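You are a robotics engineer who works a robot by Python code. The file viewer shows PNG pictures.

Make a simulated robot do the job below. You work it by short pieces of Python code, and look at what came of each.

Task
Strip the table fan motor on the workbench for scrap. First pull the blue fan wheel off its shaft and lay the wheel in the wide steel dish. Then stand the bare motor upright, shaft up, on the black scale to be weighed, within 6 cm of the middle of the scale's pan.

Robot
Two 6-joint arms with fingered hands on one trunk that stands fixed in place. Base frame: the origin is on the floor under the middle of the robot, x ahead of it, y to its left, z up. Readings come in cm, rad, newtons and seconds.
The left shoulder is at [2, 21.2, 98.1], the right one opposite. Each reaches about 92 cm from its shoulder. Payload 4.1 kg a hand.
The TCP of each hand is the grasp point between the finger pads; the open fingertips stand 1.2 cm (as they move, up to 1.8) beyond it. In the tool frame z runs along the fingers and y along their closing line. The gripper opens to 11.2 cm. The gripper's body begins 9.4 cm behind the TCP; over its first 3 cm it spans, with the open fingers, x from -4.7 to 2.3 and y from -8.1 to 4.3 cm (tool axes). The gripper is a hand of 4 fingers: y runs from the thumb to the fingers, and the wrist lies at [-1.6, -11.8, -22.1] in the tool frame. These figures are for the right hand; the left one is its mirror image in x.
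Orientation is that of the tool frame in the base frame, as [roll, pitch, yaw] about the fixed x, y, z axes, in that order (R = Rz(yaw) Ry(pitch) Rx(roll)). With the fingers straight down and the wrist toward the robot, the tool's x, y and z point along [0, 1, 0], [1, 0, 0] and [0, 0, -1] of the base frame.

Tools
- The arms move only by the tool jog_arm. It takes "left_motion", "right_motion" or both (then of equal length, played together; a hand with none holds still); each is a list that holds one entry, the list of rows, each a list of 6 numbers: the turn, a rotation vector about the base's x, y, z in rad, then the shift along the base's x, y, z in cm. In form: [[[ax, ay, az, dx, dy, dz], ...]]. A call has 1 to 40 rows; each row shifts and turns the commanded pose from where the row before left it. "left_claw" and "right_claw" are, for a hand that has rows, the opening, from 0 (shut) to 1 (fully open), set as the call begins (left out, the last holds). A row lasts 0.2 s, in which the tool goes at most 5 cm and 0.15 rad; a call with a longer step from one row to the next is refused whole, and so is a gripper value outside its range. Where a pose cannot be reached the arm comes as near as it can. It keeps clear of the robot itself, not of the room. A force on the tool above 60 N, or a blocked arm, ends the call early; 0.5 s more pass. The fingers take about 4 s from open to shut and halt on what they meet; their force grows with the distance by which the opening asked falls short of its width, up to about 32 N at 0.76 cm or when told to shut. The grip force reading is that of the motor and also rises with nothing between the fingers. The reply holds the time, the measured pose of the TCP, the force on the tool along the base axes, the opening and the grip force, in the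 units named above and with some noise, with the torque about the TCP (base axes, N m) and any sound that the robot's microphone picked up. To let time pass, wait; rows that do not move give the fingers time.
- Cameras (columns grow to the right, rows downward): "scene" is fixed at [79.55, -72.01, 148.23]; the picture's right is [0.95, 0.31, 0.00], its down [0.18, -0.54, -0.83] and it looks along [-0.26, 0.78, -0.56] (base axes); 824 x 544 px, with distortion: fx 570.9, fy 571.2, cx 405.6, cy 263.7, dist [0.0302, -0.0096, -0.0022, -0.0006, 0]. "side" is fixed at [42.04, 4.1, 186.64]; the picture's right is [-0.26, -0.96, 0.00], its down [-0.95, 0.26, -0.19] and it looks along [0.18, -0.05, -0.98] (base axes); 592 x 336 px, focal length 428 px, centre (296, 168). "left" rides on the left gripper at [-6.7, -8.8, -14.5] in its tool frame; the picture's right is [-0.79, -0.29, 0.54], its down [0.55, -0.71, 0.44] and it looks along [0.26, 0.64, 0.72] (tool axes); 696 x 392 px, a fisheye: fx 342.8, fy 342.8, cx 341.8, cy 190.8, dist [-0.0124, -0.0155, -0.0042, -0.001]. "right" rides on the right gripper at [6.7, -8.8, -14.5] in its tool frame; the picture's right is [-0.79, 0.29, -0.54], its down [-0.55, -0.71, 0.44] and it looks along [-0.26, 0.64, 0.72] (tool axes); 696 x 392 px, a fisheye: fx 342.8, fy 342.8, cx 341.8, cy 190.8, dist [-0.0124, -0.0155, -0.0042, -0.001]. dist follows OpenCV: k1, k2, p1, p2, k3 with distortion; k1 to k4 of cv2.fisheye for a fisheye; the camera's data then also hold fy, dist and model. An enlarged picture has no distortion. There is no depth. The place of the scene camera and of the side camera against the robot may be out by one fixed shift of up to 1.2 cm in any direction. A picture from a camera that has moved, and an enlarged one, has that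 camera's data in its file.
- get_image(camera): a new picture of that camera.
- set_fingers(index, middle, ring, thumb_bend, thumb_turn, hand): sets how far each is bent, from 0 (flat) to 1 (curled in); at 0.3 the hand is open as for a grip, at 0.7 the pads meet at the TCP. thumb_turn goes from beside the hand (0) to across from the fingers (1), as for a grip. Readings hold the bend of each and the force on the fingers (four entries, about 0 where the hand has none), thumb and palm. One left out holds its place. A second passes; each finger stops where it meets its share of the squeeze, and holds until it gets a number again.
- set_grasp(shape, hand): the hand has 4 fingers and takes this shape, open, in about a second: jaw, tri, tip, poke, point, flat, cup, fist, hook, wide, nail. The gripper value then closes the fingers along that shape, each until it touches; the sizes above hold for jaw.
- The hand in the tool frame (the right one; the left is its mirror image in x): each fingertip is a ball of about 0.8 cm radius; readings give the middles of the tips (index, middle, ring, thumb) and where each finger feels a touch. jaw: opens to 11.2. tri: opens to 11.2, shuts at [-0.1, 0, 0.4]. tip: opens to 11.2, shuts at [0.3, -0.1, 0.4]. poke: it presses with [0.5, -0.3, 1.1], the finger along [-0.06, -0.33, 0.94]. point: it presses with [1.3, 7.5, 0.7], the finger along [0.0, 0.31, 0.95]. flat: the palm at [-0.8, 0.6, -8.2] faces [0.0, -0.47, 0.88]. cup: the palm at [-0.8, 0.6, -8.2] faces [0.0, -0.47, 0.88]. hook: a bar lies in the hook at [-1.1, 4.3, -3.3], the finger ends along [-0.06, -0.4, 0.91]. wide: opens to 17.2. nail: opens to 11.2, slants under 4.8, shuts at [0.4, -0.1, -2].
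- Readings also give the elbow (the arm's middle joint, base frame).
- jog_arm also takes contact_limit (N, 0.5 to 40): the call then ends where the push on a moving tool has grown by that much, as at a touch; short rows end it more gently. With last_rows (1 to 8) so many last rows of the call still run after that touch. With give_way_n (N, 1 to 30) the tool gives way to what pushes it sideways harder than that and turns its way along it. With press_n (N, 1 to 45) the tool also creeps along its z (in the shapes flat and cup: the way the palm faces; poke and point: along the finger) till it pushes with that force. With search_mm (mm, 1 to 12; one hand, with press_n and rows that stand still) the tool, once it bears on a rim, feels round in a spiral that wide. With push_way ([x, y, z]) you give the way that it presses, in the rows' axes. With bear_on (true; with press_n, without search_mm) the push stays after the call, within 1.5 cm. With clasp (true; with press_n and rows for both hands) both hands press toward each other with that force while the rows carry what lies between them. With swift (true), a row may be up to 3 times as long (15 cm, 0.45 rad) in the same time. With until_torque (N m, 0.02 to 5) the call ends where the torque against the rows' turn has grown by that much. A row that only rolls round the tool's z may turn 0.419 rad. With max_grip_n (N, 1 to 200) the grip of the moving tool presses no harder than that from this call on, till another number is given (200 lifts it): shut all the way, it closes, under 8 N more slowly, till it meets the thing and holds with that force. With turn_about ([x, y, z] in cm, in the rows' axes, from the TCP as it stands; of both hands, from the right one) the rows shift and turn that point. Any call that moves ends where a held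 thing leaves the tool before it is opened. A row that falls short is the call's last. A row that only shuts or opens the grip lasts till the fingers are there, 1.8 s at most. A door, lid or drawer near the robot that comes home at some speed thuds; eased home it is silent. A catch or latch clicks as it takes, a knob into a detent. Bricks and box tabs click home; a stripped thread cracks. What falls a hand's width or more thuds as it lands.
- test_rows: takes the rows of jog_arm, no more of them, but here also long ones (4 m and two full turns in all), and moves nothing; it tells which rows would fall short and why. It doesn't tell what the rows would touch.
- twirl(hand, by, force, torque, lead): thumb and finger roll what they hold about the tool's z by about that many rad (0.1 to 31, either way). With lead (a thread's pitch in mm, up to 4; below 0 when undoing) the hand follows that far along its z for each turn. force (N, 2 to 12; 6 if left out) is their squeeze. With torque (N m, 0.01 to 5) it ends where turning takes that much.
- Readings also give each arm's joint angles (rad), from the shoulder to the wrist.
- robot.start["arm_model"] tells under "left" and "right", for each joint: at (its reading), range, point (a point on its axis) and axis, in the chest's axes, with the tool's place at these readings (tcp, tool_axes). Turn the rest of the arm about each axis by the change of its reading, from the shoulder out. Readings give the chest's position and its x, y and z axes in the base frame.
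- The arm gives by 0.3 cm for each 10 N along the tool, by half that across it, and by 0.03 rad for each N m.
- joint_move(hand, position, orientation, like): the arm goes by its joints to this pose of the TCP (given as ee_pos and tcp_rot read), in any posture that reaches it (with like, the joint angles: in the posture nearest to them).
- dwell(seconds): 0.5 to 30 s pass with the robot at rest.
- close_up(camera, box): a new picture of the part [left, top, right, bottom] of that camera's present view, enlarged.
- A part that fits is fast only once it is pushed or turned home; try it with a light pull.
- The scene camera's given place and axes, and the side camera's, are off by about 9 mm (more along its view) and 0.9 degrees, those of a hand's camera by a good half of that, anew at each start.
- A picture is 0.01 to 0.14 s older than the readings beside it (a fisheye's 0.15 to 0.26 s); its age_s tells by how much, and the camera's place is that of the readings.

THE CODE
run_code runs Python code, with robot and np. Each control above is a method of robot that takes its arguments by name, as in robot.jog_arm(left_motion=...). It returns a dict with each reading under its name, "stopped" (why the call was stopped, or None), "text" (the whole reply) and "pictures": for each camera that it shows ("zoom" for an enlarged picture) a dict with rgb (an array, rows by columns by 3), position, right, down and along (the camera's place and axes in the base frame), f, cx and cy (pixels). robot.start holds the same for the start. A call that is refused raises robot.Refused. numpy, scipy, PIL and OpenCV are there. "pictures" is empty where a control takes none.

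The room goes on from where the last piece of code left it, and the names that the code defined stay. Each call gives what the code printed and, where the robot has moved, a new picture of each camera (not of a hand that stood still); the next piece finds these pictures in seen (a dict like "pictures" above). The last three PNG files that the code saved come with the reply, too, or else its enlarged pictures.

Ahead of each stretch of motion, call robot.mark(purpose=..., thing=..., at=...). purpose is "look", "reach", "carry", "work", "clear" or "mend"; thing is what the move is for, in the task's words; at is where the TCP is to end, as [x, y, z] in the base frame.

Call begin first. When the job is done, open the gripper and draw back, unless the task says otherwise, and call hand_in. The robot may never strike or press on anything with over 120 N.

Request:
begin()

```text
The code runs in /workdir/runs/start0.
t: 0.0
left_ee_pos: [39.52, 24.25, 121.75]
left_tcp_rot: [3.141, 0.0, 1.649]
left_force: [-0.2, -0.6, -0.3]
left_torque: [-0.01, 0.02, 0.01]
left_grip_width: 11.14
left_finger_force: 0.0
left_shape: jaw
left_bend: [0.3, 0.3, 0.3, 0.3, 0.97]
left_finger forces: [0.0, 0.0, 0.0, 0.0, 0.1, 0.0]
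left_fingertips: [[-1.3, 6.33, 0.43], [1.06, 6.38, 0.4], [3.42, 6.43, 0.03], [0.02, -6.43, 0.2]]
left_joint angles: [-0.613, -0.105, 0.0, 1.703, -0.695, 1.237, 0.705]
left_elbow: [1.8, 34.45, 133.01]
right_ee_pos: [44.66, -12.84, 118.55]
right_tcp_rot: [-3.141, 0.0, 1.647]
right_force: [0.1, -0.1, -0.6]
right_torque: [-0.02, -0.01, -0.02]
right_grip_width: 11.18
right_finger_force: 0.0
right_shape: jaw
right_bend: [0.3, 0.3, 0.3, 0.3, 0.97]
right_finger forces: [0.0, 0.0, 0.0, 0.0, 0.0, 0.0]
right_fingertips: [[1.15, 6.24, 0.44], [-1.14, 6.36, 0.36], [-3.36, 6.39, 0.01], [-0.09, -6.41, 0.19]]
right_joint angles: [-0.707, 0.105, 0.0, 1.679, -0.689, 1.091, 0.757]
right_elbow: [7.93, -29.42, 134.24]
chest position: [-0.02, -0.1, 98.04]
chest axes: [[1.0, 0.0, 0.0], [0.0, 1.0, 0.0], [0.0, 0.0, 1.0]]
at 0 s; pictures: scene, right, left, side
```

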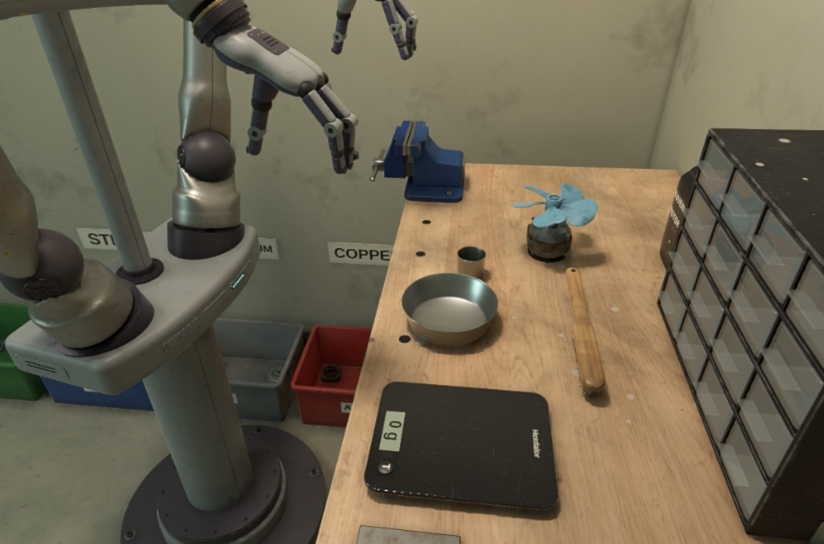

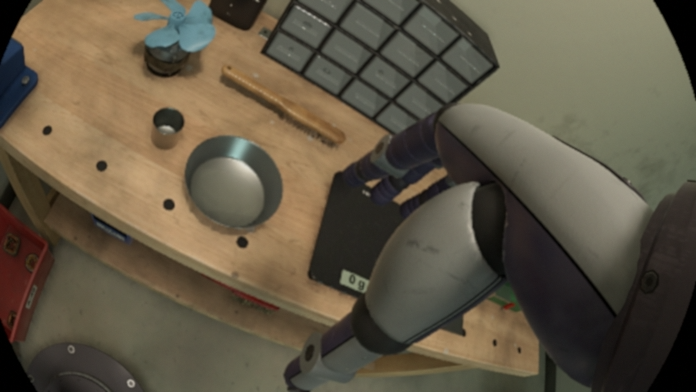

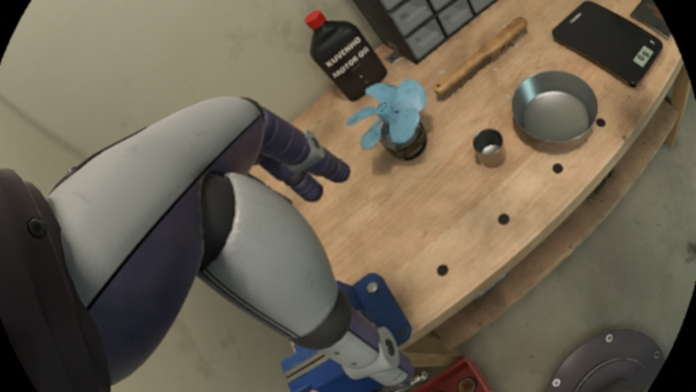

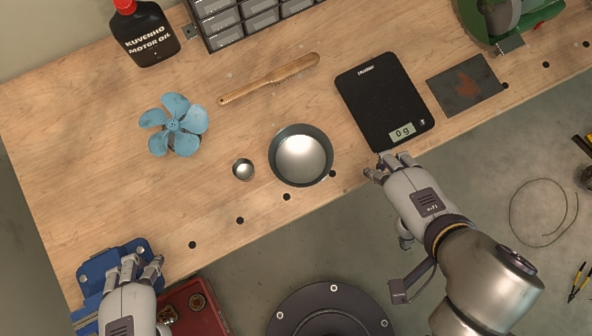

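```python
from PIL import Image
import json
print(robot.start.keys())
print(robot.start["arm_model"])
for k,p in robot.start["pictures"].items():
    print(k,{a:b for a,b in p.items() if a!='rgb'})
Z={}
def zoom(cam,box,name):
    r=robot.close_up(camera=cam,box=box)
    p=r["pictures"]["zoom"]; Z[name]=p
    Image.fromarray(np.asarray(p["rgb"]).astype(np.uint8)).save(name+".png")
    print(name,np.asarray(p["rgb"]).shape,{a:b for a,b in p.items() if a!='rgb'})
    return p
zoom("scene",[490,165,630,275],"s1")
zoom("side",[125,80,225,170],"t1")
zoom("left",[335,65,445,175],"l1")
```

```text
dict_keys(['stopped', 'text', 't', 'left_ee_pos', 'left_tcp_rot', 'left_force', 'left_torque', 'left_grip_width', 'left_finger_force', 'left_shape', 'left_bend', 'left_finger forces', 'left_fingertips', 'left_joint angles', 'left_elbow', 'right_ee_pos', 'right_tcp_rot', 'right_force', 'right_torque', 'right_grip_width', 'right_finger_force', 'right_shape', 'right_bend', 'right_finger forces', 'right_fingertips', 'right_joint angles', 'right_elbow', 'chest position', 'chest axes', 'pictures', 'arm_model'])
{'left': {'at': [-0.61296, -0.10507, 0.0, 1.70344, -0.69534, 1.23674, 0.70441], 'range': [[-2.25147, 2.25147], [-1.46608, 2.05949], [0.0, 0.0], [0.03491, 2.56563], [-2.86234, 2.86234], [-2.00713, 2.00713], [-3.00197, 3.00197]], 'point': [[2.0, 15.66, -15.14], [2.0, 21.19, 0.0], [1.04, 25.63, 10.2], [1.76, 34.17, 35.07], [9.19, 30.43, 40.04], [27.66, 24.94, 45.75], [31.86, 25.27, 40.16]], 'axis': [[0.0, 0.3429, 0.9394], [0.5752, 0.7684, -0.2805], [0.0, 0.0, 0.0], [0.5752, 0.7684, -0.2805], [-0.8177, 0.5496, -0.1713], [0.4561, 0.8001, 0.3897], [-0.5999, -0.047, 0.7987]], 'slides': [False, False, False, False, False, False, False], 'tcp': [39.57, 24.22, 23.62], 'tool_axes': [[-0.0781,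 0.9969, 0.0], [0.997, 0.0781, -0.0001], [-0.0001, 0.0, -1.0]]}, 'right': {'at': [-0.70756, 0.10489, 0.0, 1.67988, -0.6901, 1.08996, 0.75765], 'range': [[-2.25147, 2.25147], [-1.46608, 2.05949], [0.0, 0.0], [0.03491, 2.56563], [-2.86234, 2.86234], [-2.00713, 2.00713], [-3.00197, 3.00197]], 'point': [[2.0, -15.66, -15.14], [2.0, -21.19, 0.0], [2.89, -24.29, 10.69], [7.71, -29.17, 36.09], [14.97, -23.9, 39.76], [32.93, -15.38, 42.7], [37.13, -15.05, 37.11]], 'axis': [[0.0, 0.3429, -0.9394], [-0.65, 0.7139, 0.2606], [0.0, 0.0, 0.0], [-0.65, 0.7139, 0.2606], [0.7426, 0.6695, 0.0183], [-0.604, 0.6813, -0.4136], [0.6, 0.0471, -0.7986]], 'slides': [False, False, False, False, False, False, False], 'tcp': [44.58, -12.81, 20.56], 'tool_axes': [[-0.0782, 0.9969, 0.0], [0.997, 0.0782, 0.0001], [0.0001, 0.0, -1.0]]}}
scene {'position': array([ 79.55, -72.01, 148.23]), 'right': array([0.9501, 0.3118, 0.    ]), 'down': array([ 0.1762, -0.5368, -0.8251]), 'along': array([-0.2573,  0.784 , -0.565 ]), 'f': 570.9, 'cx': 405.6, 'cy': 263.7, 'fy': 571.2, 'dist': array([ 0.0302, -0.0096, -0.0022, -0.0006,  0.    ]), 'model': 'radial', 'age_s': 0.061}
right {'position': array([ 35.38,  -6.9 , 133.08]), 'right': array([ 0.3474, -0.7679,  0.5382]), 'down': array([-0.6649, -0.6064, -0.436 ]), 'along': array([ 0.6612, -0.2064, -0.7213]), 'f': 342.8, 'cx': 341.8, 'cy': 190.8, 'fy': 342.8, 'dist': array([-0.0124, -0.0155, -0.0042, -0.001 ]), 'model': 'fisheye', 'age_s': 0.228}
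left {'position': array([ 31.44,  16.84, 136.12]), 'right': array([-0.2241, -0.8118, -0.5393]), 'down': array([-0.7516,  0.4962, -0.4346]), 'along': array([ 0.6203,  0.308 , -0.7214]), 'f': 342.8, 'cx': 341.8, 'cy': 190.8, 'fy': 342.8, 'dist': array([-0.0124, -0.0155, -0.0042, -0.001 ]), 'model': 'fisheye', 'age_s': 0.215}
side {'position': array([ 42.04,   4.1 , 186.64]), 'right': array([-0.2629, -0.9648,  0.    ]), 'down': array([-0.9469,  0.258 , -0.1917]), 'along': array([ 0.1849, -0.0504, -0.9815]), 'f': 427.9, 'cx': 296.0, 'cy': 168.0, 'age_s': 0.077}
s1 (543, 824, 3) {'position': array([ 79.55, -72.01, 148.23]), 'right': array([0.9501, 0.3118, 0.    ]), 'down': array([ 0.1762, -0.5368, -0.8251]), 'along': array([-0.2573,  0.784 , -0.565 ]), 'f': 2822.2, 'cx': -348.9, 'cy': 486.2, 'age_s': 0.061}
t1 (336, 592, 3) {'position': array([ 42.04,   4.1 , 186.64]), 'right': array([-0.2629, -0.9648,  0.    ]), 'down': array([-0.9469,  0.258 , -0.1917]), 'along': array([ 0.1849, -0.0504, -0.9815]), 'f': 1597.4, 'cx': 747.7, 'cy': 328.5, 'age_s': 0.077}
l1 (696, 696, 3) {'position': array([ 31.44,  16.84, 136.12]), 'right': array([-0.2241, -0.8118, -0.5393]), 'down': array([-0.7516,  0.4962, -0.4346]), 'along': array([ 0.6203,  0.308 , -0.7214]), 'f': 1971.9, 'cx': 45.7, 'cy': 786.6, 'age_s': 0.215}
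at 0 s; pictures: s1.png, t1.png, l1.png
```

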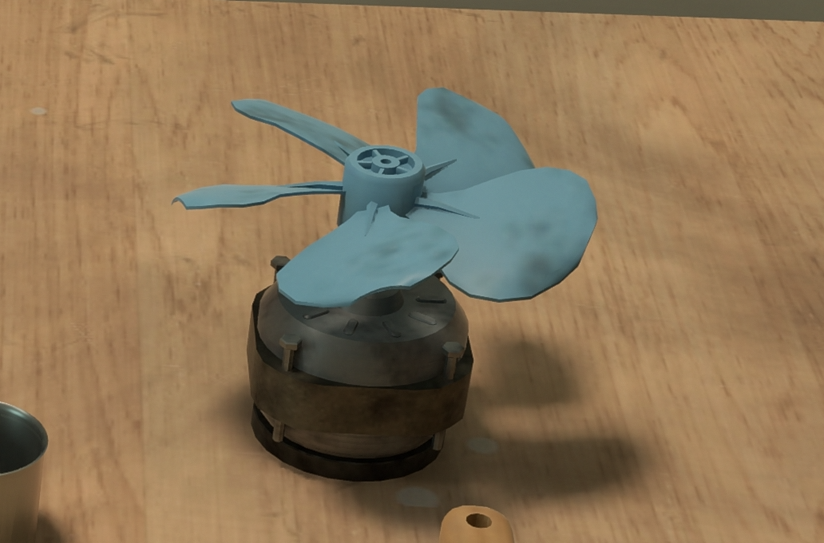

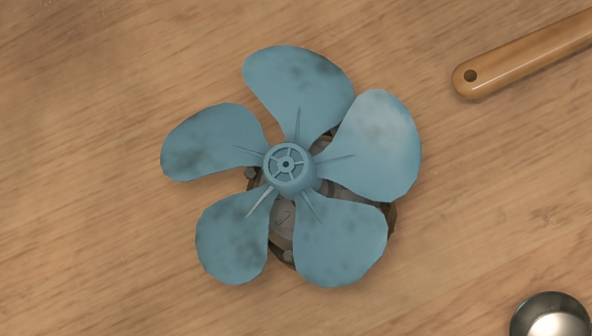

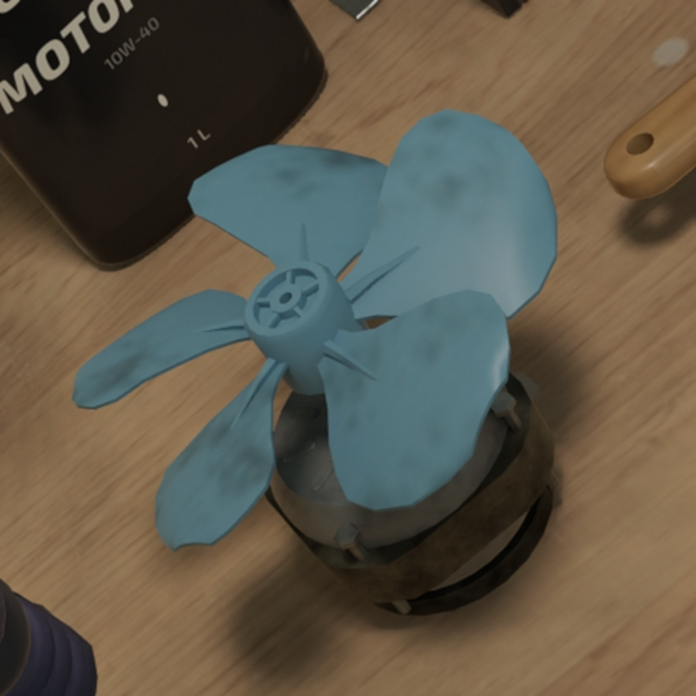

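```python
zoom("right",[120,0,230,90],"r1")
zoom("scene",[350,230,580,520],"s2")
zoom("side",[220,40,450,200],"t2")
```

```text
r1 (696, 696, 3) {'position': array([ 35.38,  -6.9 , 133.08]), 'right': array([ 0.3474, -0.7679,  0.5382]), 'down': array([-0.6649, -0.6064, -0.436 ]), 'along': array([ 0.6612, -0.2064, -0.7213]), 'f': 1262.4, 'cx': 1137.5, 'cy': 1036.2, 'age_s': 0.228}
s2 (543, 824, 3) {'position': array([ 79.55, -72.01, 148.23]), 'right': array([0.9501, 0.3118, 0.    ]), 'down': array([ 0.1762, -0.5368, -0.8251]), 'along': array([-0.2573,  0.784 , -0.565 ]), 'f': 1072.4, 'cx': 300.6, 'cy': 63.1, 'age_s': 0.061}
t2 (336, 592, 3) {'position': array([ 42.04,   4.1 , 186.64]), 'right': array([-0.2629, -0.9648,  0.    ]), 'down': array([-0.9469,  0.258 , -0.1917]), 'along': array([ 0.1849, -0.0504, -0.9815]), 'f': 898.5, 'cx': 214.1, 'cy': 268.8, 'age_s': 0.077}
at 0 s; pictures: r1.png, s2.png, t2.png
```

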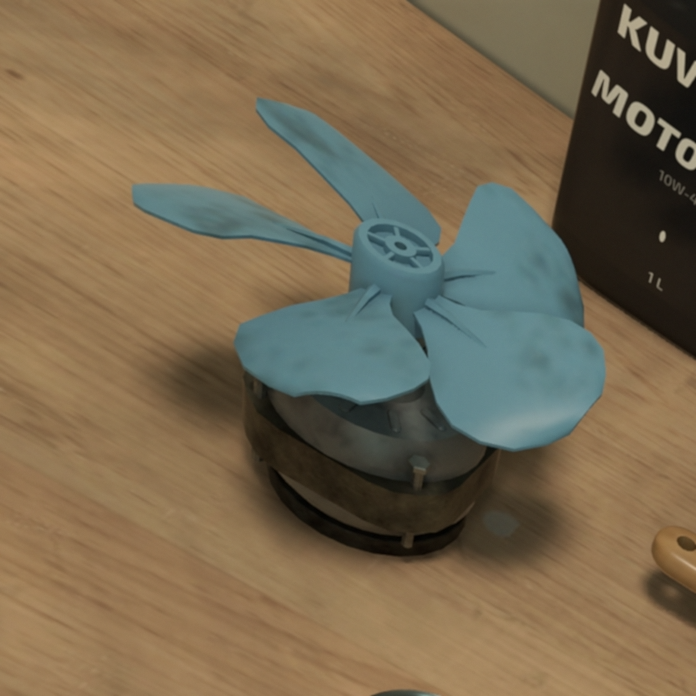

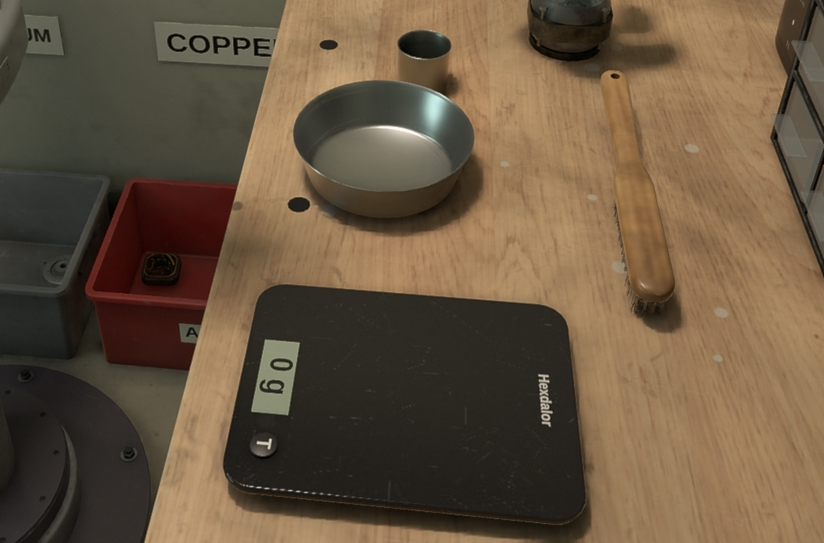

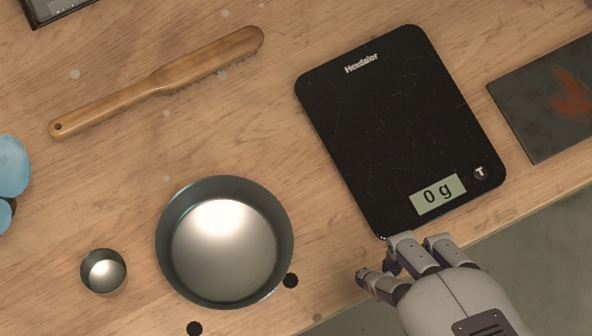

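```python
import cv2
from scipy.spatial.transform import Rotation as Rot
def ray(p,u,v):
    f=p['f']; fy=p.get('fy',f)
    K=np.array([[f,0,p['cx']],[0,fy,p['cy']],[0,0,1.]])
    m=p.get('model')
    if m=='fisheye':
        x,y=cv2.fisheye.undistortPoints(np.array([[[u,v]]],float),K,np.array(p['dist'],float))[0,0]
    elif m=='radial':
        x,y=cv2.undistortPoints(np.array([[[u,v]]],float),K,np.array(p['dist'],float))[0,0]
    else:
        x,y=(u-p['cx'])/f,(v-p['cy'])/fy
    d=x*np.array(p['right'])+y*np.array(p['down'])+np.array(p['along'])
    return np.array(p['position'],float),d/np.linalg.norm(d)
def proj(p,X):
    X=np.atleast_2d(np.array(X,float))-np.array(p['position'])
    c=np.stack([X@p['right'],X@p['down'],X@p['along']],1)
    f=p['f']; fy=p.get('fy',f)
    K=np.array([[f,0,p['cx']],[0,fy,p['cy']],[0,0,1.]])
    m=p.get('model')
    if m=='fisheye':
        return cv2.fisheye.projectPoints(c[None],np.zeros(3),np.zeros(3),K,np.array(p['dist'],float))[0][0]
    d=np.array(p['dist'],float) if m=='radial' else np.zeros(5)
    return cv2.projectPoints(c,np.zeros(3),np.zeros(3),K,d)[0][:,0]
def tri(obs):
    A=np.zeros((3,3));b=np.zeros(3);R=[]
    for p,u,v in obs:
        o,d=ray(p,u,v);M=np.eye(3)-np.outer(d,d);A+=M;b+=M@o;R.append((o,M))
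    X=np.linalg.solve(A,b)
    return X.round(2),[np.round(M@(o-X),2) for o,M in R]
def onz(p,u,v,z):
    o,d=ray(p,u,v);return (o+d*(z-o[2])/d[2]).round(2)
S0=robot.start['pictures']
print('hub',tri([(Z['s1'],386,160),(Z['t1'],285.5,164),(Z['l1'],286,297),(Z['r1'],401,246)]))
print('brush hole',tri([(Z['s1'],479,520),(Z['t1'],470,75.5),(Z['l1'],640,143),(Z['r1'],686,543)]))
for n,ob in dict(h1=[('scene',426.5,222),('side',192,244.5),('left',442.5,270),('right',47,130)],
 h2=[('scene',420.5,254),('side',240,220.5),('left',503.5,219),('right',101.5,166)],
 h3=[('side',286.5,197),('left',557.5,168.5),('right',168.5,204.5)],
 h4=[('scene',404.5,339),('side',332.5,173.5),('left',600.5,123),('right',242,242.5)]).items():
    print(n,tri([(S0[c],u,v) for c,u,v in ob]))
```

```text
hub (array([75.36, 22.12, 98.87]), [array([1.09, 0.71, 1.32]), array([-0.57,  0.45, -0.12]), array([-0.47, -0.5 , -0.61]), array([-0.05, -0.66, -0.6 ])])
brush hole (array([80.65, 11.25, 91.45]), [array([1.17, 0.76, 1.2 ]), array([-0.47,  0.52, -0.15]), array([-0.57, -0.42, -0.56]), array([-0.13, -0.86, -0.49])])
h1 (array([50.25, 26.19, 87.43]), [array([1.34, 0.9 , 0.86]), array([-0.45,  0.38,  0.05]), array([-0.63, -0.58, -0.34]), array([-0.26, -0.69, -0.57])])
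h2 (array([52.61, 14.28, 87.6 ]), [array([1.32, 0.87, 0.7 ]), array([-0.41,  0.42,  0.  ]), array([-0.6 , -0.47, -0.22]), array([-0.31, -0.82, -0.48])])
h3 (array([54.8 ,  2.22, 86.76]), [array([-0.04,  0.73, -0.01]), array([-0.08, -0.28,  0.05]), array([ 0.13, -0.45, -0.03])])
h4 (array([57.35, -9.25, 87.75]), [array([1.17, 0.77, 0.41]), array([-0.19,  0.34, -0.07]), array([-0.57, -0.17, -0.21]), array([-0.4 , -0.95, -0.12])])
at 0 s; pictures: none, as the robot has not moved
```

```python
zoom("scene",[230,70,380,180],"s3")
zoom("scene",[315,0,435,80],"s4")
zoom("side",[350,140,450,260],"t3")
```

```text
s3 (543, 824, 3) {'position': array([ 79.55, -72.01, 148.23]), 'right': array([0.9501, 0.3118, 0.    ]), 'down': array([ 0.1762, -0.5368, -0.8251]), 'along': array([-0.2573,  0.784 , -0.565 ]), 'f': 2835.0, 'cx': 909.3, 'cy': 955.6, 'age_s': 0.061}
s4 (543, 824, 3) {'position': array([ 79.55, -72.01, 148.23]), 'right': array([0.9501, 0.3118, 0.    ]), 'down': array([ 0.1762, -0.5368, -0.8251]), 'along': array([-0.2573,  0.784 , -0.565 ]), 'f': 3939.2, 'cx': 621.4, 'cy': 1802.2, 'age_s': 0.061}
t3 (336, 592, 3) {'position': array([ 42.04,   4.1 , 186.64]), 'right': array([-0.2629, -0.9648,  0.    ]), 'down': array([-0.9469,  0.258 , -0.1917]), 'along': array([ 0.1849, -0.0504, -0.9815]), 'f': 1198.0, 'cx': 4.8, 'cy': 78.4, 'age_s': 0.077}
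at 0 s; pictures: s3.png, s4.png, t3.png
```

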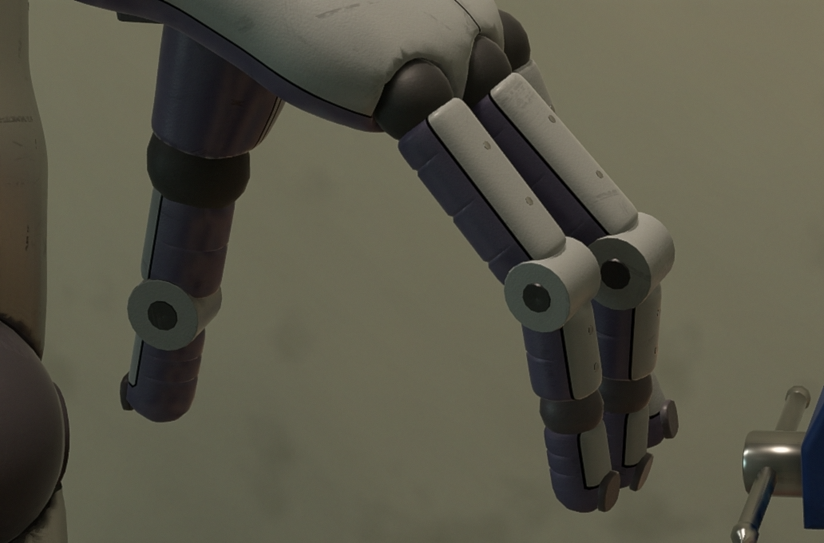

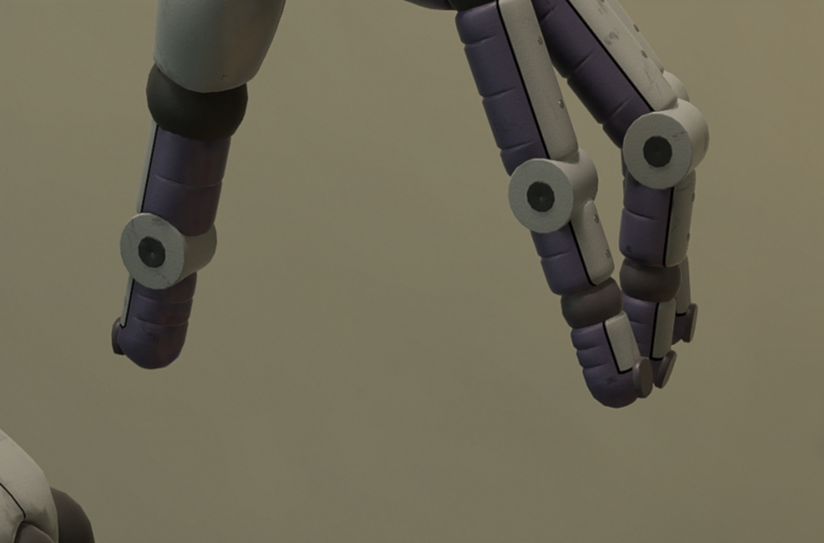

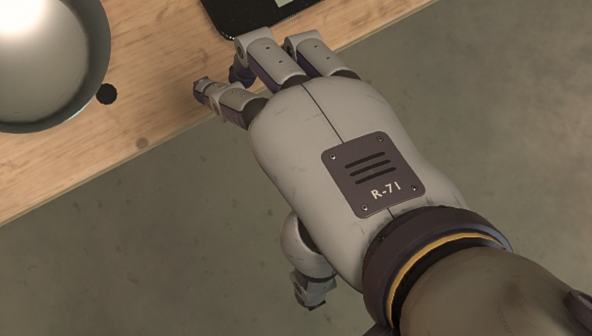

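```python
zoom("side",[70,230,200,336],"t4")
zoom("left",[250,90,400,240],"l2")
zoom("right",[300,110,460,270],"r2")
```

```text
t4 (336, 592, 3) {'position': array([ 42.04,   4.1 , 186.64]), 'right': array([-0.2629, -0.9648,  0.    ]), 'down': array([-0.9469,  0.258 , -0.1917]), 'along': array([ 0.1849, -0.0504, -0.9815]), 'f': 1356.3, 'cx': 806.3, 'cy': -196.5, 'age_s': 0.077}
l2 (696, 696, 3) {'position': array([ 31.44,  16.84, 136.12]), 'right': array([-0.2241, -0.8118, -0.5393]), 'down': array([-0.7516,  0.4962, -0.4346]), 'along': array([ 0.6203,  0.308 , -0.7214]), 'f': 1511.0, 'cx': 428.6, 'cy': 471.0, 'age_s': 0.215}
r2 (696, 696, 3) {'position': array([ 35.38,  -6.9 , 133.08]), 'right': array([ 0.3474, -0.7679,  0.5382]), 'down': array([-0.6649, -0.6064, -0.436 ]), 'along': array([ 0.6612, -0.2064, -0.7213]), 'f': 1399.7, 'cx': 178.4, 'cy': 351.3, 'age_s': 0.228}
at 0 s; pictures: t4.png, l2.png, r2.png
```

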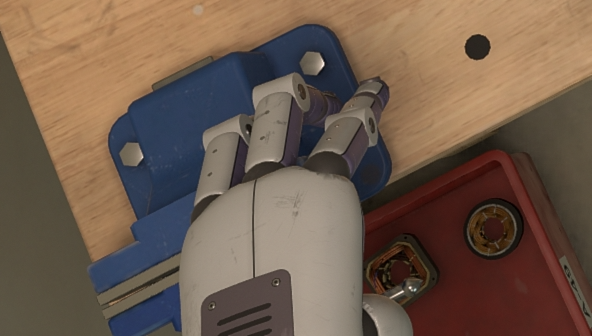

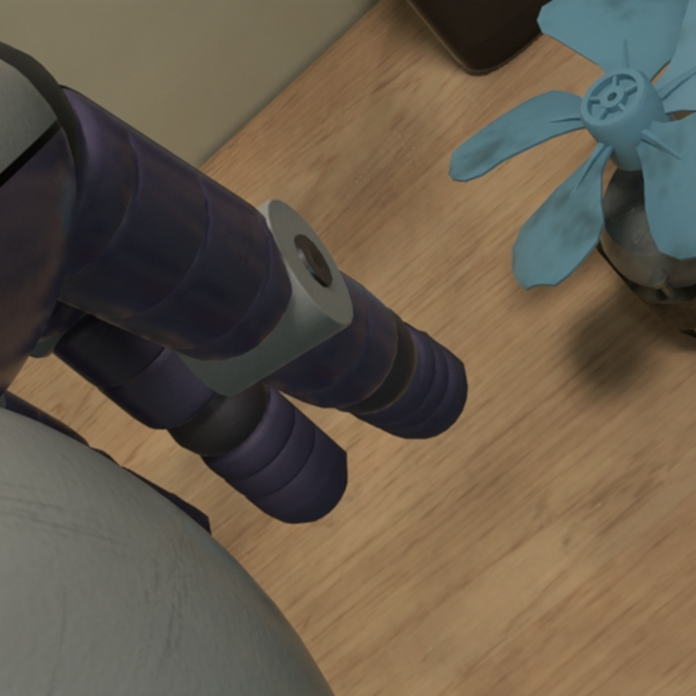

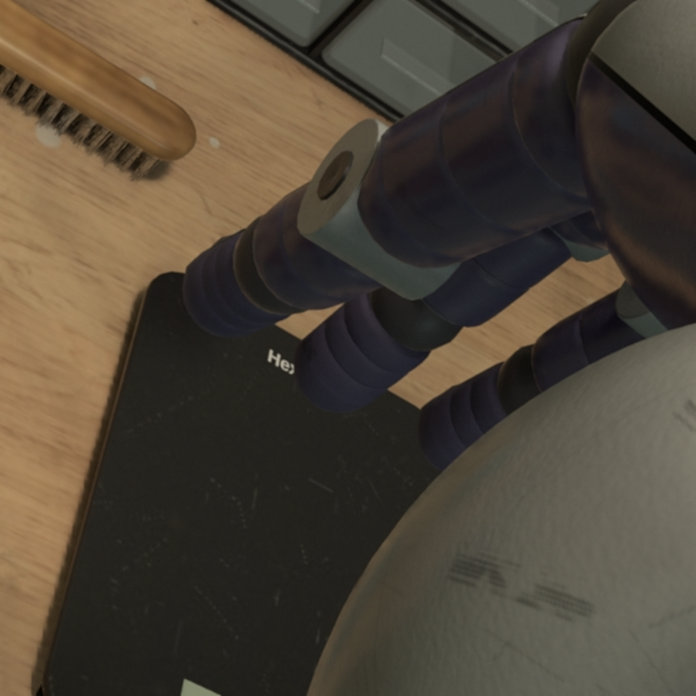

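```python
zoom("left",[490,0,680,190],"l3")
zoom("right",[130,60,340,270],"r3")
zoom("left",[420,110,620,310],"l4")
```

```text
l3 (696, 696, 3) {'position': array([ 31.44,  16.84, 136.12]), 'right': array([-0.2241, -0.8118, -0.5393]), 'down': array([-0.7516,  0.4962, -0.4346]), 'along': array([ 0.6203,  0.308 , -0.7214]), 'f': 324.9, 'cx': -1.0, 'cy': 696.7, 'age_s': 0.215}
r3 (696, 696, 3) {'position': array([ 35.38,  -6.9 , 133.08]), 'right': array([ 0.3474, -0.7679,  0.5382]), 'down': array([-0.6649, -0.6064, -0.436 ]), 'along': array([ 0.6612, -0.2064, -0.7213]), 'f': 911.5, 'cx': 700.7, 'cy': 439.1, 'age_s': 0.228}
l4 (696, 696, 3) {'position': array([ 31.44,  16.84, 136.12]), 'right': array([-0.2241, -0.8118, -0.5393]), 'down': array([-0.7516,  0.4962, -0.4346]), 'along': array([ 0.6203,  0.308 , -0.7214]), 'f': 744.6, 'cx': -173.5, 'cy': 282.7, 'age_s': 0.215}
at 0 s; pictures: l3.png, r3.png, l4.png
```

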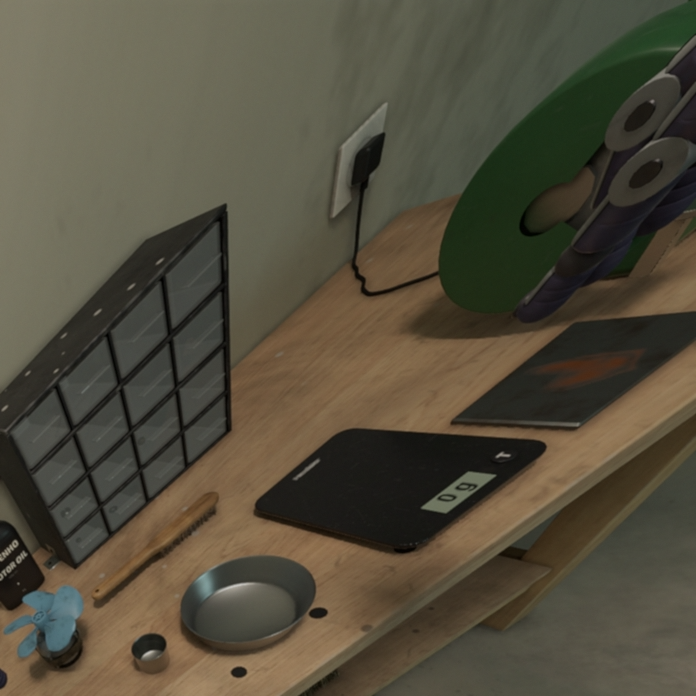

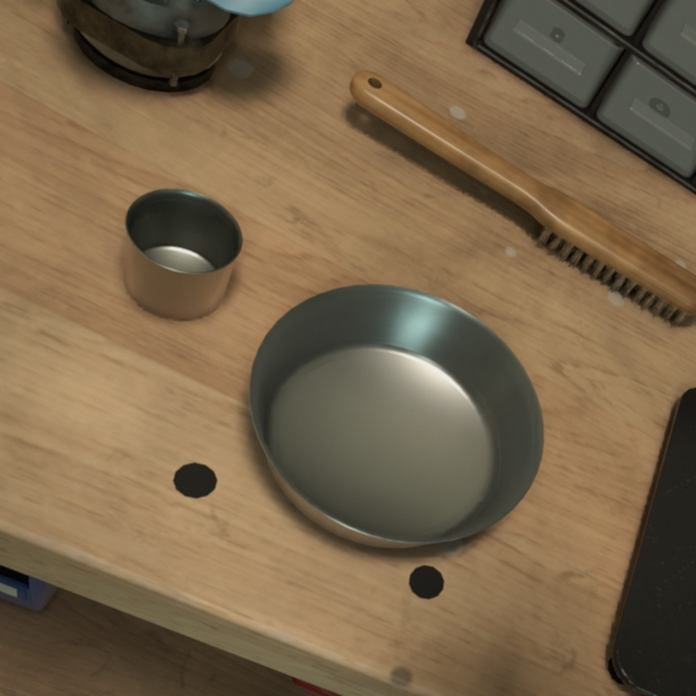

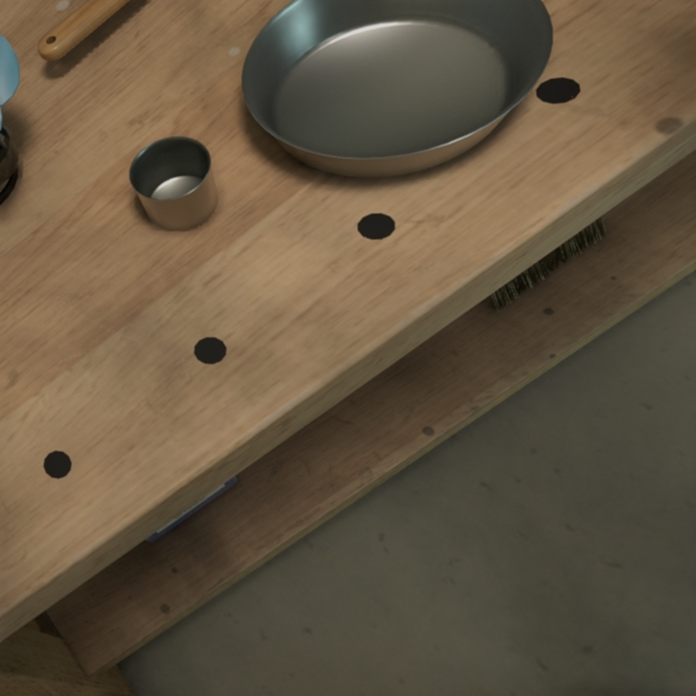

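```python
from scipy.optimize import least_squares
def Rm(r): return Rot.from_euler('xyz',r).as_matrix()
st=robot.start
def tipw(s,h,i): return np.array(s[h+'_ee_pos'])+Rm(s[h+'_tcp_rot'])@np.array(s[h+'_fingertips'][i])
for c in S0: Z['0'+c]=S0[c]
def camof(n):
    if n[0]=='0' or n[0]=='#': return n.split('_')[0].lstrip('0123456789#')
    return dict(s='scene',t='side',l='left',r='right')[n[0]]
CAMS=['scene','side','left','right']
def corr(p,e):
    A=np.stack([p['right'],p['down'],p['along']],1)
    q=dict(p); q['position']=np.array(p['position'])+A@e[:3]
    B=A@Rot.from_rotvec(e[3:]).as_matrix()
    q['right'],q['down'],q['along']=B.T
    return q
OBS=dict(
 hub=[('s1',386,160),('t1',285.5,164),('l1',286,297),('r1',401,246)],
 bh=[('s1',479,520),('t1',470,75.5),('l1',640,143),('r1',686,543)],
 h1=[('0scene',426.5,222),('t4',477.5,47),('l4',57.5,464),('0right',47,130)],
 h2=[('s2',329,45),('0side',240,220.5),('l4',210,350),('0right',101.5,166)],
 h3=[('t2',194.5,328.5),('l4',376,226),('r3',195,480)],
 h4=[('s2',298.5,204.5),('t3',106.5,93.5),('l4',558,90),('r3',426,581.5)],
 p1=[('s2',691.5,148.5),('t2',74.5,74),('l4',63,6),('r3',457,112.5)],
 p2=[('s2',504.5,164),('t2',166.5,178.5),('l4',234.5,51),('r3',510.5,252)],
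 p3=[('s2',237,205),('t3',141.5,142.5),('l4',668,125),('r3',401,676)],
 p4=[('s1',417,496),('r1',501,523)],
 T=[('s2',263.5,443),('t2',481,173),('l3',503,456)],
 b1=[('s1',289,342),('r1',420,462),('l1',503,397)],
)
FLAT=['h1','h2','h3','h4','p1','p2','p3','p4']
KN=[('s3',163,392,tipw(st,'right',3)),('s3',578,486,tipw(st,'right',2)),
    ('s4',153,338,tipw(st,'left',3)),('s4',614,378,tipw(st,'left',0)),
    ('l2',420,391,tipw(st,'left',0)),('l2',297,473,tipw(st,'left',1)),
    ('r2',229,291,tipw(st,'right',0)),('r2',342,367,tipw(st,'right',1))]
def BA(verbose=True):
    global E,PTS,ZT
    names=list(OBS)
    X0=[tri([(Z[n],u,v) for n,u,v in OBS[k]])[0] for k in names]
    x0=np.concatenate([np.zeros(24),[87],np.ravel(X0)])
    def res(x,pr=False):
        E={c:x[6*i:6*i+6] for i,c in enumerate(CAMS)}
        r=[]
        for c in CAMS:
            s=1 if c in('scene','side') else 0.55
            r+=list(E[c][:3]/(np.array([.6,.6,.9])*s))+list(E[c][3:]/(0.01*s))
        P=x[25:].reshape(-1,3)
        def rr(n,u,v,X):
            q=corr(Z[n],E[camof(n)]);o,d=ray(q,u,v);w=X-o;return w-d*(w@d)
        for k,X in zip(names,P):
            for n,u,v in OBS[k]:
                e=rr(n,u,v,X); r+=list(e/(0.15 if n[0] in '0#' else 0.06))
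                if pr and np.linalg.norm(e)>0.12: print(k,n,e.round(2))
            if k in FLAT: r.append((X[2]-x[24])/0.04)
        for n,u,v,X in KN:
            e=rr(n,u,v,X); r+=list(e/0.15)
            if pr: print('kn',n,e.round(2))
        return np.array(r)
    s=least_squares(res,x0)
    res(s.x,verbose)
    E={c:s.x[6*i:6*i+6] for i,c in enumerate(CAMS)}
    PTS=dict(zip(names,s.x[25:].reshape(-1,3)));ZT=s.x[24]
    C=np.linalg.inv(s.jac.T@s.jac)
    print('cost',s.cost,'ZT',ZT,'sd',np.sqrt(np.diag(C))[24:28].round(2))
    for c in CAMS: print(c,E[c][:3].round(2),np.degrees(E[c][3:]).round(2))
    for k in names: print(k,PTS[k].round(2))
BA()
def C(n): return corr(Z[n],E[camof(n)])
```

```text
hub s1 [ 0.1  -0.08 -0.18]
hub r1 [-0.04  0.26  0.2 ]
bh t1 [-0.21  0.06 -0.08]
bh l1 [-0.17  0.09 -0.2 ]
bh r1 [ 0.38 -0.1   0.35]
h1 0scene [-0.16 -0.12 -0.12]
h1 0right [-0.01 -0.17 -0.15]
h2 0side [0.05 0.15 0.02]
h2 0right [0.12 0.1  0.1 ]
h3 t2 [-0.14  0.11 -0.02]
h3 r3 [ 0.19 -0.02  0.07]
h4 s2 [-0.15  0.1   0.17]
h4 t3 [-0.13  0.22 -0.05]
h4 l4 [-0.1   0.12 -0.12]
h4 r3 [ 0.37 -0.44  0.16]
p1 s2 [-0.16  0.09  0.1 ]
p1 t2 [-0.32  0.13 -0.14]
p1 l4 [-0.14  0.2  -0.21]
p1 r3 [ 0.62 -0.42  0.52]
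p2 s2 [ 0.82  0.08 -0.  ]
p2 t2 [ 0.85 -0.68  0.28]
p2 l4 [ 0.54 -0.57  0.68]
p2 r3 [-2.21  1.17 -1.87]
p3 s2 [-0.15  0.08  0.16]
p3 t3 [-0.08  0.23 -0.05]
p3 l4 [-0.02  0.11 -0.08]
p3 r3 [ 0.25 -0.41  0.1 ]
p4 s1 [-0.2   0.02  0.04]
p4 r1 [ 0.2  -0.02  0.17]
T t2 [ 0.11 -0.08  0.06]
T l3 [-0.01  0.08 -0.09]
b1 r1 [0.12 0.02 0.13]
b1 l1 [-0.1 -0.  -0.1]
kn s3 [-0.99 -0.94 -0.56]
kn s3 [ 0.2  -0.29 -0.81]
kn s4 [-0.2  -0.1  -0.01]
kn s4 [ 0.74  0.2  -0.22]
kn l2 [-0.16  0.71  0.11]
kn l2 [-0.26  0.91  0.22]
kn r2 [ 0.35 -0.04  0.35]
kn r2 [ 0.41 -0.35  0.53]
cost 2609.1316033741264 ZT 92.05307632263825 sd [0.17 0.16 0.13 0.15]
scene [-1.64 -0.27  8.72] [ 1.34 -0.79  0.19]
side [-1.48  0.42  4.58] [-0.25  1.52 -0.1 ]
left [-0.44 -0.04  1.  ] [ 1.33  1.52 -0.83]
right [0.86 0.57 2.76] [ 1.46 -3.94  1.77]
hub [ 71.49  19.98 102.06]
bh [76.17 10.18 95.36]
h1 [48.85 23.51 92.06]
h2 [51.15 12.94 92.01]
h3 [53.28  2.19 92.03]
h4 [55.5  -8.44 91.98]
p1 [82.6   7.37 91.93]
p2 [70.11  0.11 92.46]
p3 [51.23 -9.94 91.99]
p4 [73.92 16.63 91.96]
T [ 61.04 -30.5   94.14]
b1 [69.32 16.77 96.84]
at 0 s; pictures: none, as the robot has not moved
```

```python
OBS['p2']=OBS['p2'][:3]
OBS['p5']=[('s2',593,197.5),('t2',166.5,113.5),('r3',510.5,252)]
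BA()
```

```text
kn s3 [-0.05 -0.04 -0.02]
kn s3 [ 0.12  0.06 -0.  ]
kn s4 [-0.08  0.    0.15]
kn s4 [ 0.02  0.   -0.02]
kn l2 [0.01 0.01 0.01]
kn l2 [-0.02  0.06  0.01]
kn r2 [-0.06 -0.02 -0.05]
kn r2 [-0.01 -0.   -0.01]
cost 18.55974584144753 ZT 88.10090899395931 sd [0.19 0.17 0.14 0.15]
scene [-0.19  0.72  0.63] [ 0.12 -1.17  0.3 ]
side [ 0.39  0.07 -0.09] [-0.    0.29  0.03]
left [-0.54  0.16 -0.59] [ 0.41  0.13 -0.1 ]
right [-0.02 -0.05 -0.42] [ 0.43 -0.36  0.03]
hub [74.21 21.58 99.56]
bh [79.55 10.84 92.15]
h1 [49.38 25.56 88.1 ]
h2 [51.86 13.82 88.09]
h3 [54.34  2.07 88.09]
h4 [56.78 -9.66 88.1 ]
p1 [86.9   7.76 88.08]
p2 [71.86  0.65 88.1 ]
p3 [ 52.01 -11.32  88.11]
p4 [77.29 17.71 88.12]
T [ 62.65 -33.38  90.11]
b1 [72.   18.08 93.69]
p5 [79.48 -1.35 88.05]
at 0 s; pictures: none, as the robot has not moved
```

```python
from PIL import ImageDraw
H=PTS['hub'].copy()
def side_pt(n,u,v,ax=H):
    # intersection with the vertical plane through the axis facing the camera -> (signed radius, z)
    q=C(n);o,d=ray(q,u,v);nn=np.array([ax[0]-o[0],ax[1]-o[1],0]);nn/=np.linalg.norm(nn)
    X=o+d*((ax-o)@nn)/(d@nn); t=np.array([nn[1],-nn[0],0])
    return round((X-ax)@t,2),round(X[2],2)
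def circ(c,r,z,n=72):
    a=np.linspace(0,2*np.pi,n);return np.stack([c[0]+r*np.cos(a),c[1]+r*np.sin(a),np.full(n,z)],1)
def overlay(n,curves,out,sc=1,pts=()):
    im=Image.fromarray(np.asarray(Z[n]['rgb']).astype(np.uint8)); im=im.resize((int(im.width*sc),int(im.height*sc)),Image.LANCZOS)
    im=im.point(lambda v:255*(v/255)**0.7)
    d=ImageDraw.Draw(im);cols=['red','yellow','lime','magenta','cyan','white','orange','blue']
    for i,cv in enumerate(curves):
        P=(proj(C(n),cv)+.5)*sc-.5; d.line([tuple(p) for p in P],fill=cols[i%8],width=1)
    for i,X in enumerate(pts):
        u,v=(proj(C(n),X)[0]+.5)*sc-.5; d.ellipse([u-3,v-3,u+3,v+3],outline=cols[i%8])
    im.save(out)
zoom("scene",[505,177,605,268],"s5")
zoom("right",[140,15,200,80],"r4")
cv=[circ(H,3.7,88.1),circ(H,4.2,90.7),circ(H,4.2,92.5),circ(H,3.9,93.8),circ(H,1.25,99.56),circ(H,1.5,98.2),circ(H,6.8,98.5)]
overlay('s5',cv,'o1.png',1.4);overlay('r4',cv,'o2.png',1.2);overlay('t1',cv,'o3.png',2)
```

```text
s5 (543, 824, 3) {'position': array([ 79.55, -72.01, 148.23]), 'right': array([0.9501, 0.3118, 0.    ]), 'down': array([ 0.1762, -0.5368, -0.8251]), 'along': array([-0.2573,  0.784 , -0.565 ]), 'f': 3410.7, 'cx': -478.3, 'cy': 516.3, 'age_s': 0.061}
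r4 (696, 696, 3) {'position': array([ 35.38,  -6.9 , 133.08]), 'right': array([ 0.3474, -0.7679,  0.5382]), 'down': array([-0.6649, -0.6064, -0.436 ]), 'along': array([ 0.6612, -0.2064, -0.7213]), 'f': 2261.0, 'cx': 1731.3, 'cy': 1507.0, 'age_s': 0.228}
at 0 s; pictures: o1.png, o2.png, o3.png
```

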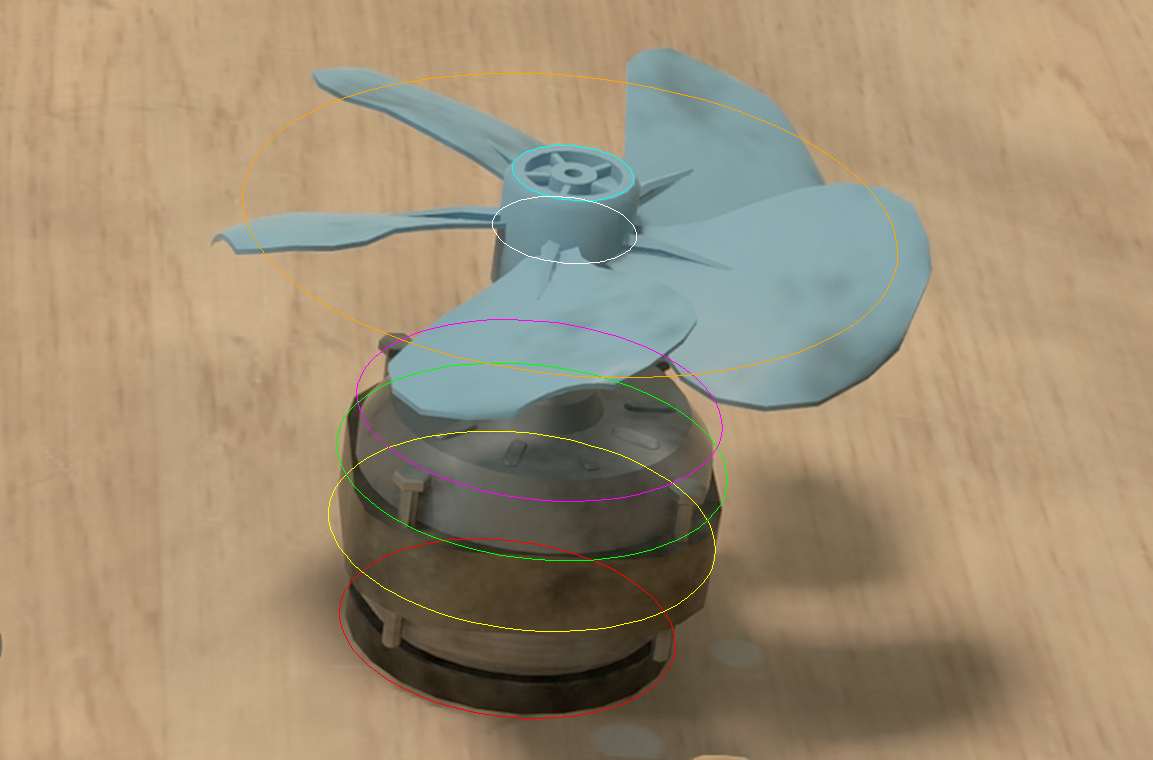

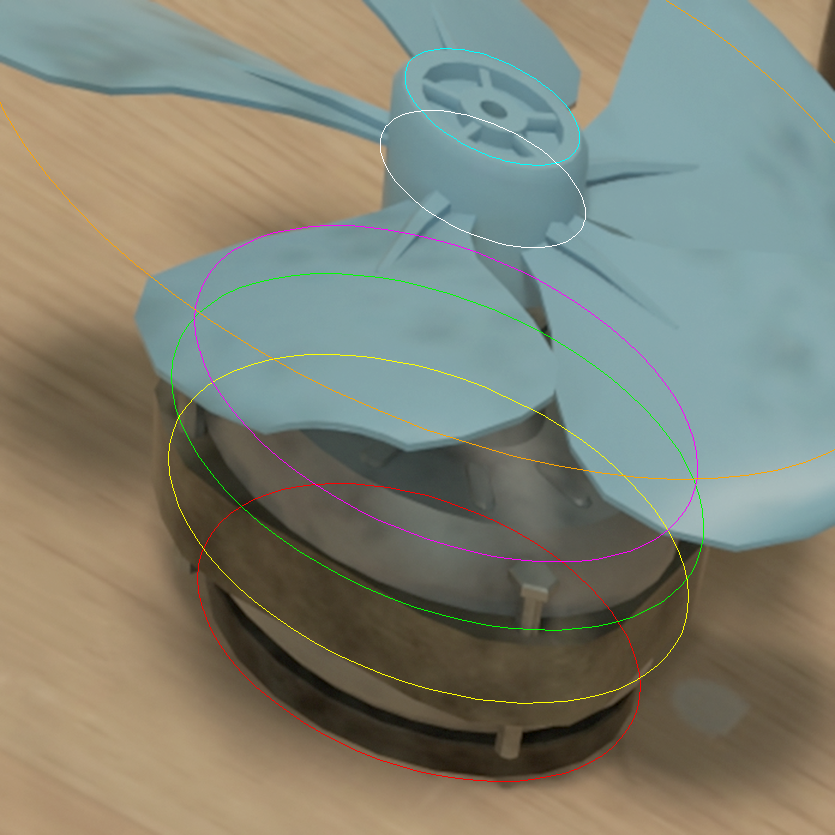

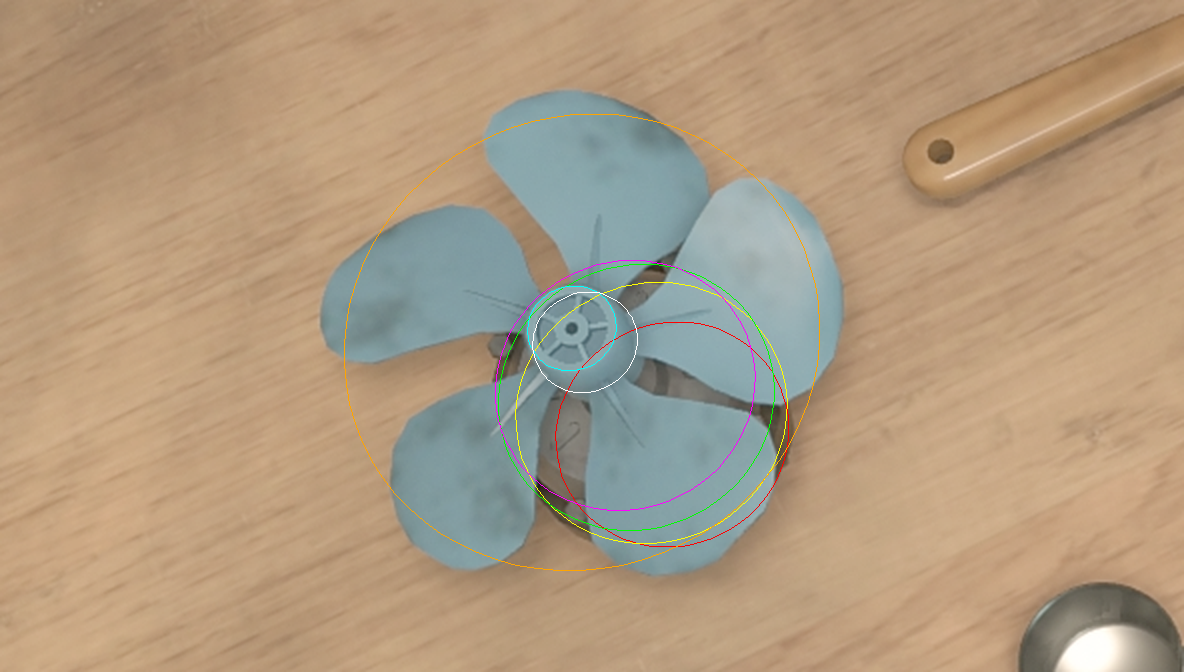

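```python
def fitcirc(obs,x0,fixz=None):
    def res(x):
        r=[]
        for n,P in obs:
            for u,v in P:
                o,d=ray(C(n),u,v); z=x[2] if fixz is None else fixz
                X=o+d*(z-o[2])/d[2]; r.append(np.hypot(X[0]-x[0],X[1]-x[1])-x[3])
        return r
    s=least_squares(res,x0);return s.x.round(2),np.round(s.fun,2)
print('dish',fitcirc([('s2',[(293.5,133),(474,138),(385,80.5),(385,191)]),('t2',[(155,243),(294,243),(225,175),(225,309)]),('r3',[(250,385),(543,430),(380,285.5),(415,543)])],[62,-3,92,8]))
print('dish bottom',fitcirc([('r3',[(271,415),(375,346),(495,450)]),('t2',[(171,250),(277,250),(224,199)])],[62,-3,88,6],88.3))
print('cup',fitcirc([('s2',[(398,44),(451.5,45),(425,30),(425,59)]),('t2',[(80,271),(127,271),(103,248),(103,293.5)]),('r3',[(125.5,220),(242,241),(175,189),(192,273)])],[62,10,92,2.5]))
for nm,(u,v) in dict(a=(290,77),b=(419,19),c=(512,181),d=(379,244)).items(): print('scale',onz(C('t2'),u,v,90.0))
for (u,v) in [(261,282),(566,305),(588,525),(219,488)]: print('scale s',onz(C('s2'),u,v,90.0))
print('display',onz(C('t2'),437,194,90.0))
print('bottle base',onz(C('l1'),100,272,88.1),onz(C('l1'),330,85,88.1), 'cap',tri([(C('0side'),124,3),(C('0left'),314,17)]))
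print('cabinet',onz(C('t2'),33,29,88.1),onz(C('0scene'),660,300,88.1),onz(C('0scene'),752,535,88.1),tri([(C('0scene'),710,130),(C('l3'),5,430)]))
print('brush end',tri([(C('t2'),260,35),(C('s2'),652,296)]))
print('vise',onz(C('0scene'),462,198,88.5),onz(C('0scene'),405,197,88.5),onz(C('t4'),330,25,89),onz(C('t4'),110,125,89), tri([(C('0scene'),414,122),(C('t4'),100,305)]))
print('bolts',[onz(C('s1'),u,v,93.7)-H for u,v in [(289,342),(453,349),(280,261)]],[onz(C('t1'),u,v,93.7)-H for u,v in [(251,173),(287,257)]])
print('table corners',onz(C('0side'),0,85,88.1),onz(C('0side'),70,305,88.1))
# blade tips
print('tipA',tri([(C('s1'),233,102),(C('r1'),257,100),(C('l1'),77,402),(C('t1'),165,176)]))
print('tipB',tri([(C('s1'),173,200),(C('r1'),133,187),(C('l1'),170,546),(C('t1'),235,284)]))
print('tipC',tri([(C('s1'),422,92),(C('r1'),480,186),(C('l1'),190,203),(C('t1'),242,72)]))
```

```text
dish (array([62.12, -3.45, 92.29,  7.44]), array([ 0.01,  0.03, -0.  , -0.04,  0.05,  0.04, -0.  , -0.08,  0.01,
       -0.02, -0.04,  0.04]))
dish bottom (array([62.15, -3.49, 87.97,  5.97]), array([-0.01,  0.06,  0.18,  0.01, -0.06, -0.18]))
cup (array([62.37,  9.88, 92.72,  2.47]), array([-0.06,  0.05, -0.  , -0.03,  0.02,  0.05, -0.02,  0.02,  0.  ,
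       -0.  , -0.04,  0.02]))
scale [ 79.23 -15.99  90.  ]
scale [ 82.17 -32.45  90.  ]
scale [ 60.81 -36.52  90.  ]
scale [ 57.83 -19.99  90.  ]
scale s [ 57.62 -20.48  90.  ]
scale s [ 78.99 -15.85  90.  ]
scale s [ 82.43 -32.59  90.  ]
scale s [ 61.21 -37.09  90.  ]
display [ 61.59 -27.94  90.  ]
bottle base [95.04 29.   88.1 ] [96.36 17.82 88.1 ] cap (array([ 96.66,  23.2 , 110.58]), [array([0.  , 0.03, 0.01]), array([-0.  , -0.03, -0.01])])
cabinet [93.68 11.18 88.1 ] [93.9  12.49 88.1 ] [102.16 -27.59  88.1 ] (array([ 93.52,  11.04, 118.03]), [array([-0.04, -0.04, -0.12]), array([0.04, 0.04, 0.12])])
brush end (array([ 84.65, -13.94,  90.87]), [array([0.04, 0.01, 0.02]), array([-0.04, -0.01, -0.02])])
vise [53.89 37.21 88.5 ] [41.81 33.97 88.5 ] [53.58 35.11 89.  ] [50.86 51.32 89.  ] (array([ 39.4 ,  48.18, 100.23]), [array([-0.09, -0.04, -0.02]), array([0.09, 0.04, 0.02])])
bolts [array([-2.24166037, -3.66958724, -5.85980178]), array([ 3.42833963, -2.39958724, -5.85980178]), array([-3.43166037,  2.13041276, -5.85980178])] [array([ 2.15833963,  3.34041276, -5.85980178]), array([-3.51166037,  2.34041276, -5.85980178])]
table corners [99.09 62.2  88.1 ] [43.74 54.39 88.1 ]
tipA (array([ 71.71,  26.36, 101.66]), [array([-3.47, -1.49, -2.21]), array([ 0.77, -0.64,  0.25]), array([0.38, 1.12, 0.78]), array([2.33, 1.02, 1.18])])
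tipB (array([68.33, 26.37, 97.53]), [array([-1.94, -1.59, -2.47]), array([0.66, 0.54, 1.17]), array([0.9 , 1.16, 1.22]), array([ 0.38, -0.11,  0.09])])
tipC (array([ 76.79,  21.74, 102.43]), [array([-1.68, -0.1 , -0.04]), array([ 0.07, -0.88, -0.67]), array([-0.19,  0.7 , -0.14]), array([1.8 , 0.28, 0.85])])
at 0 s; pictures: none, as the robot has not moved
```

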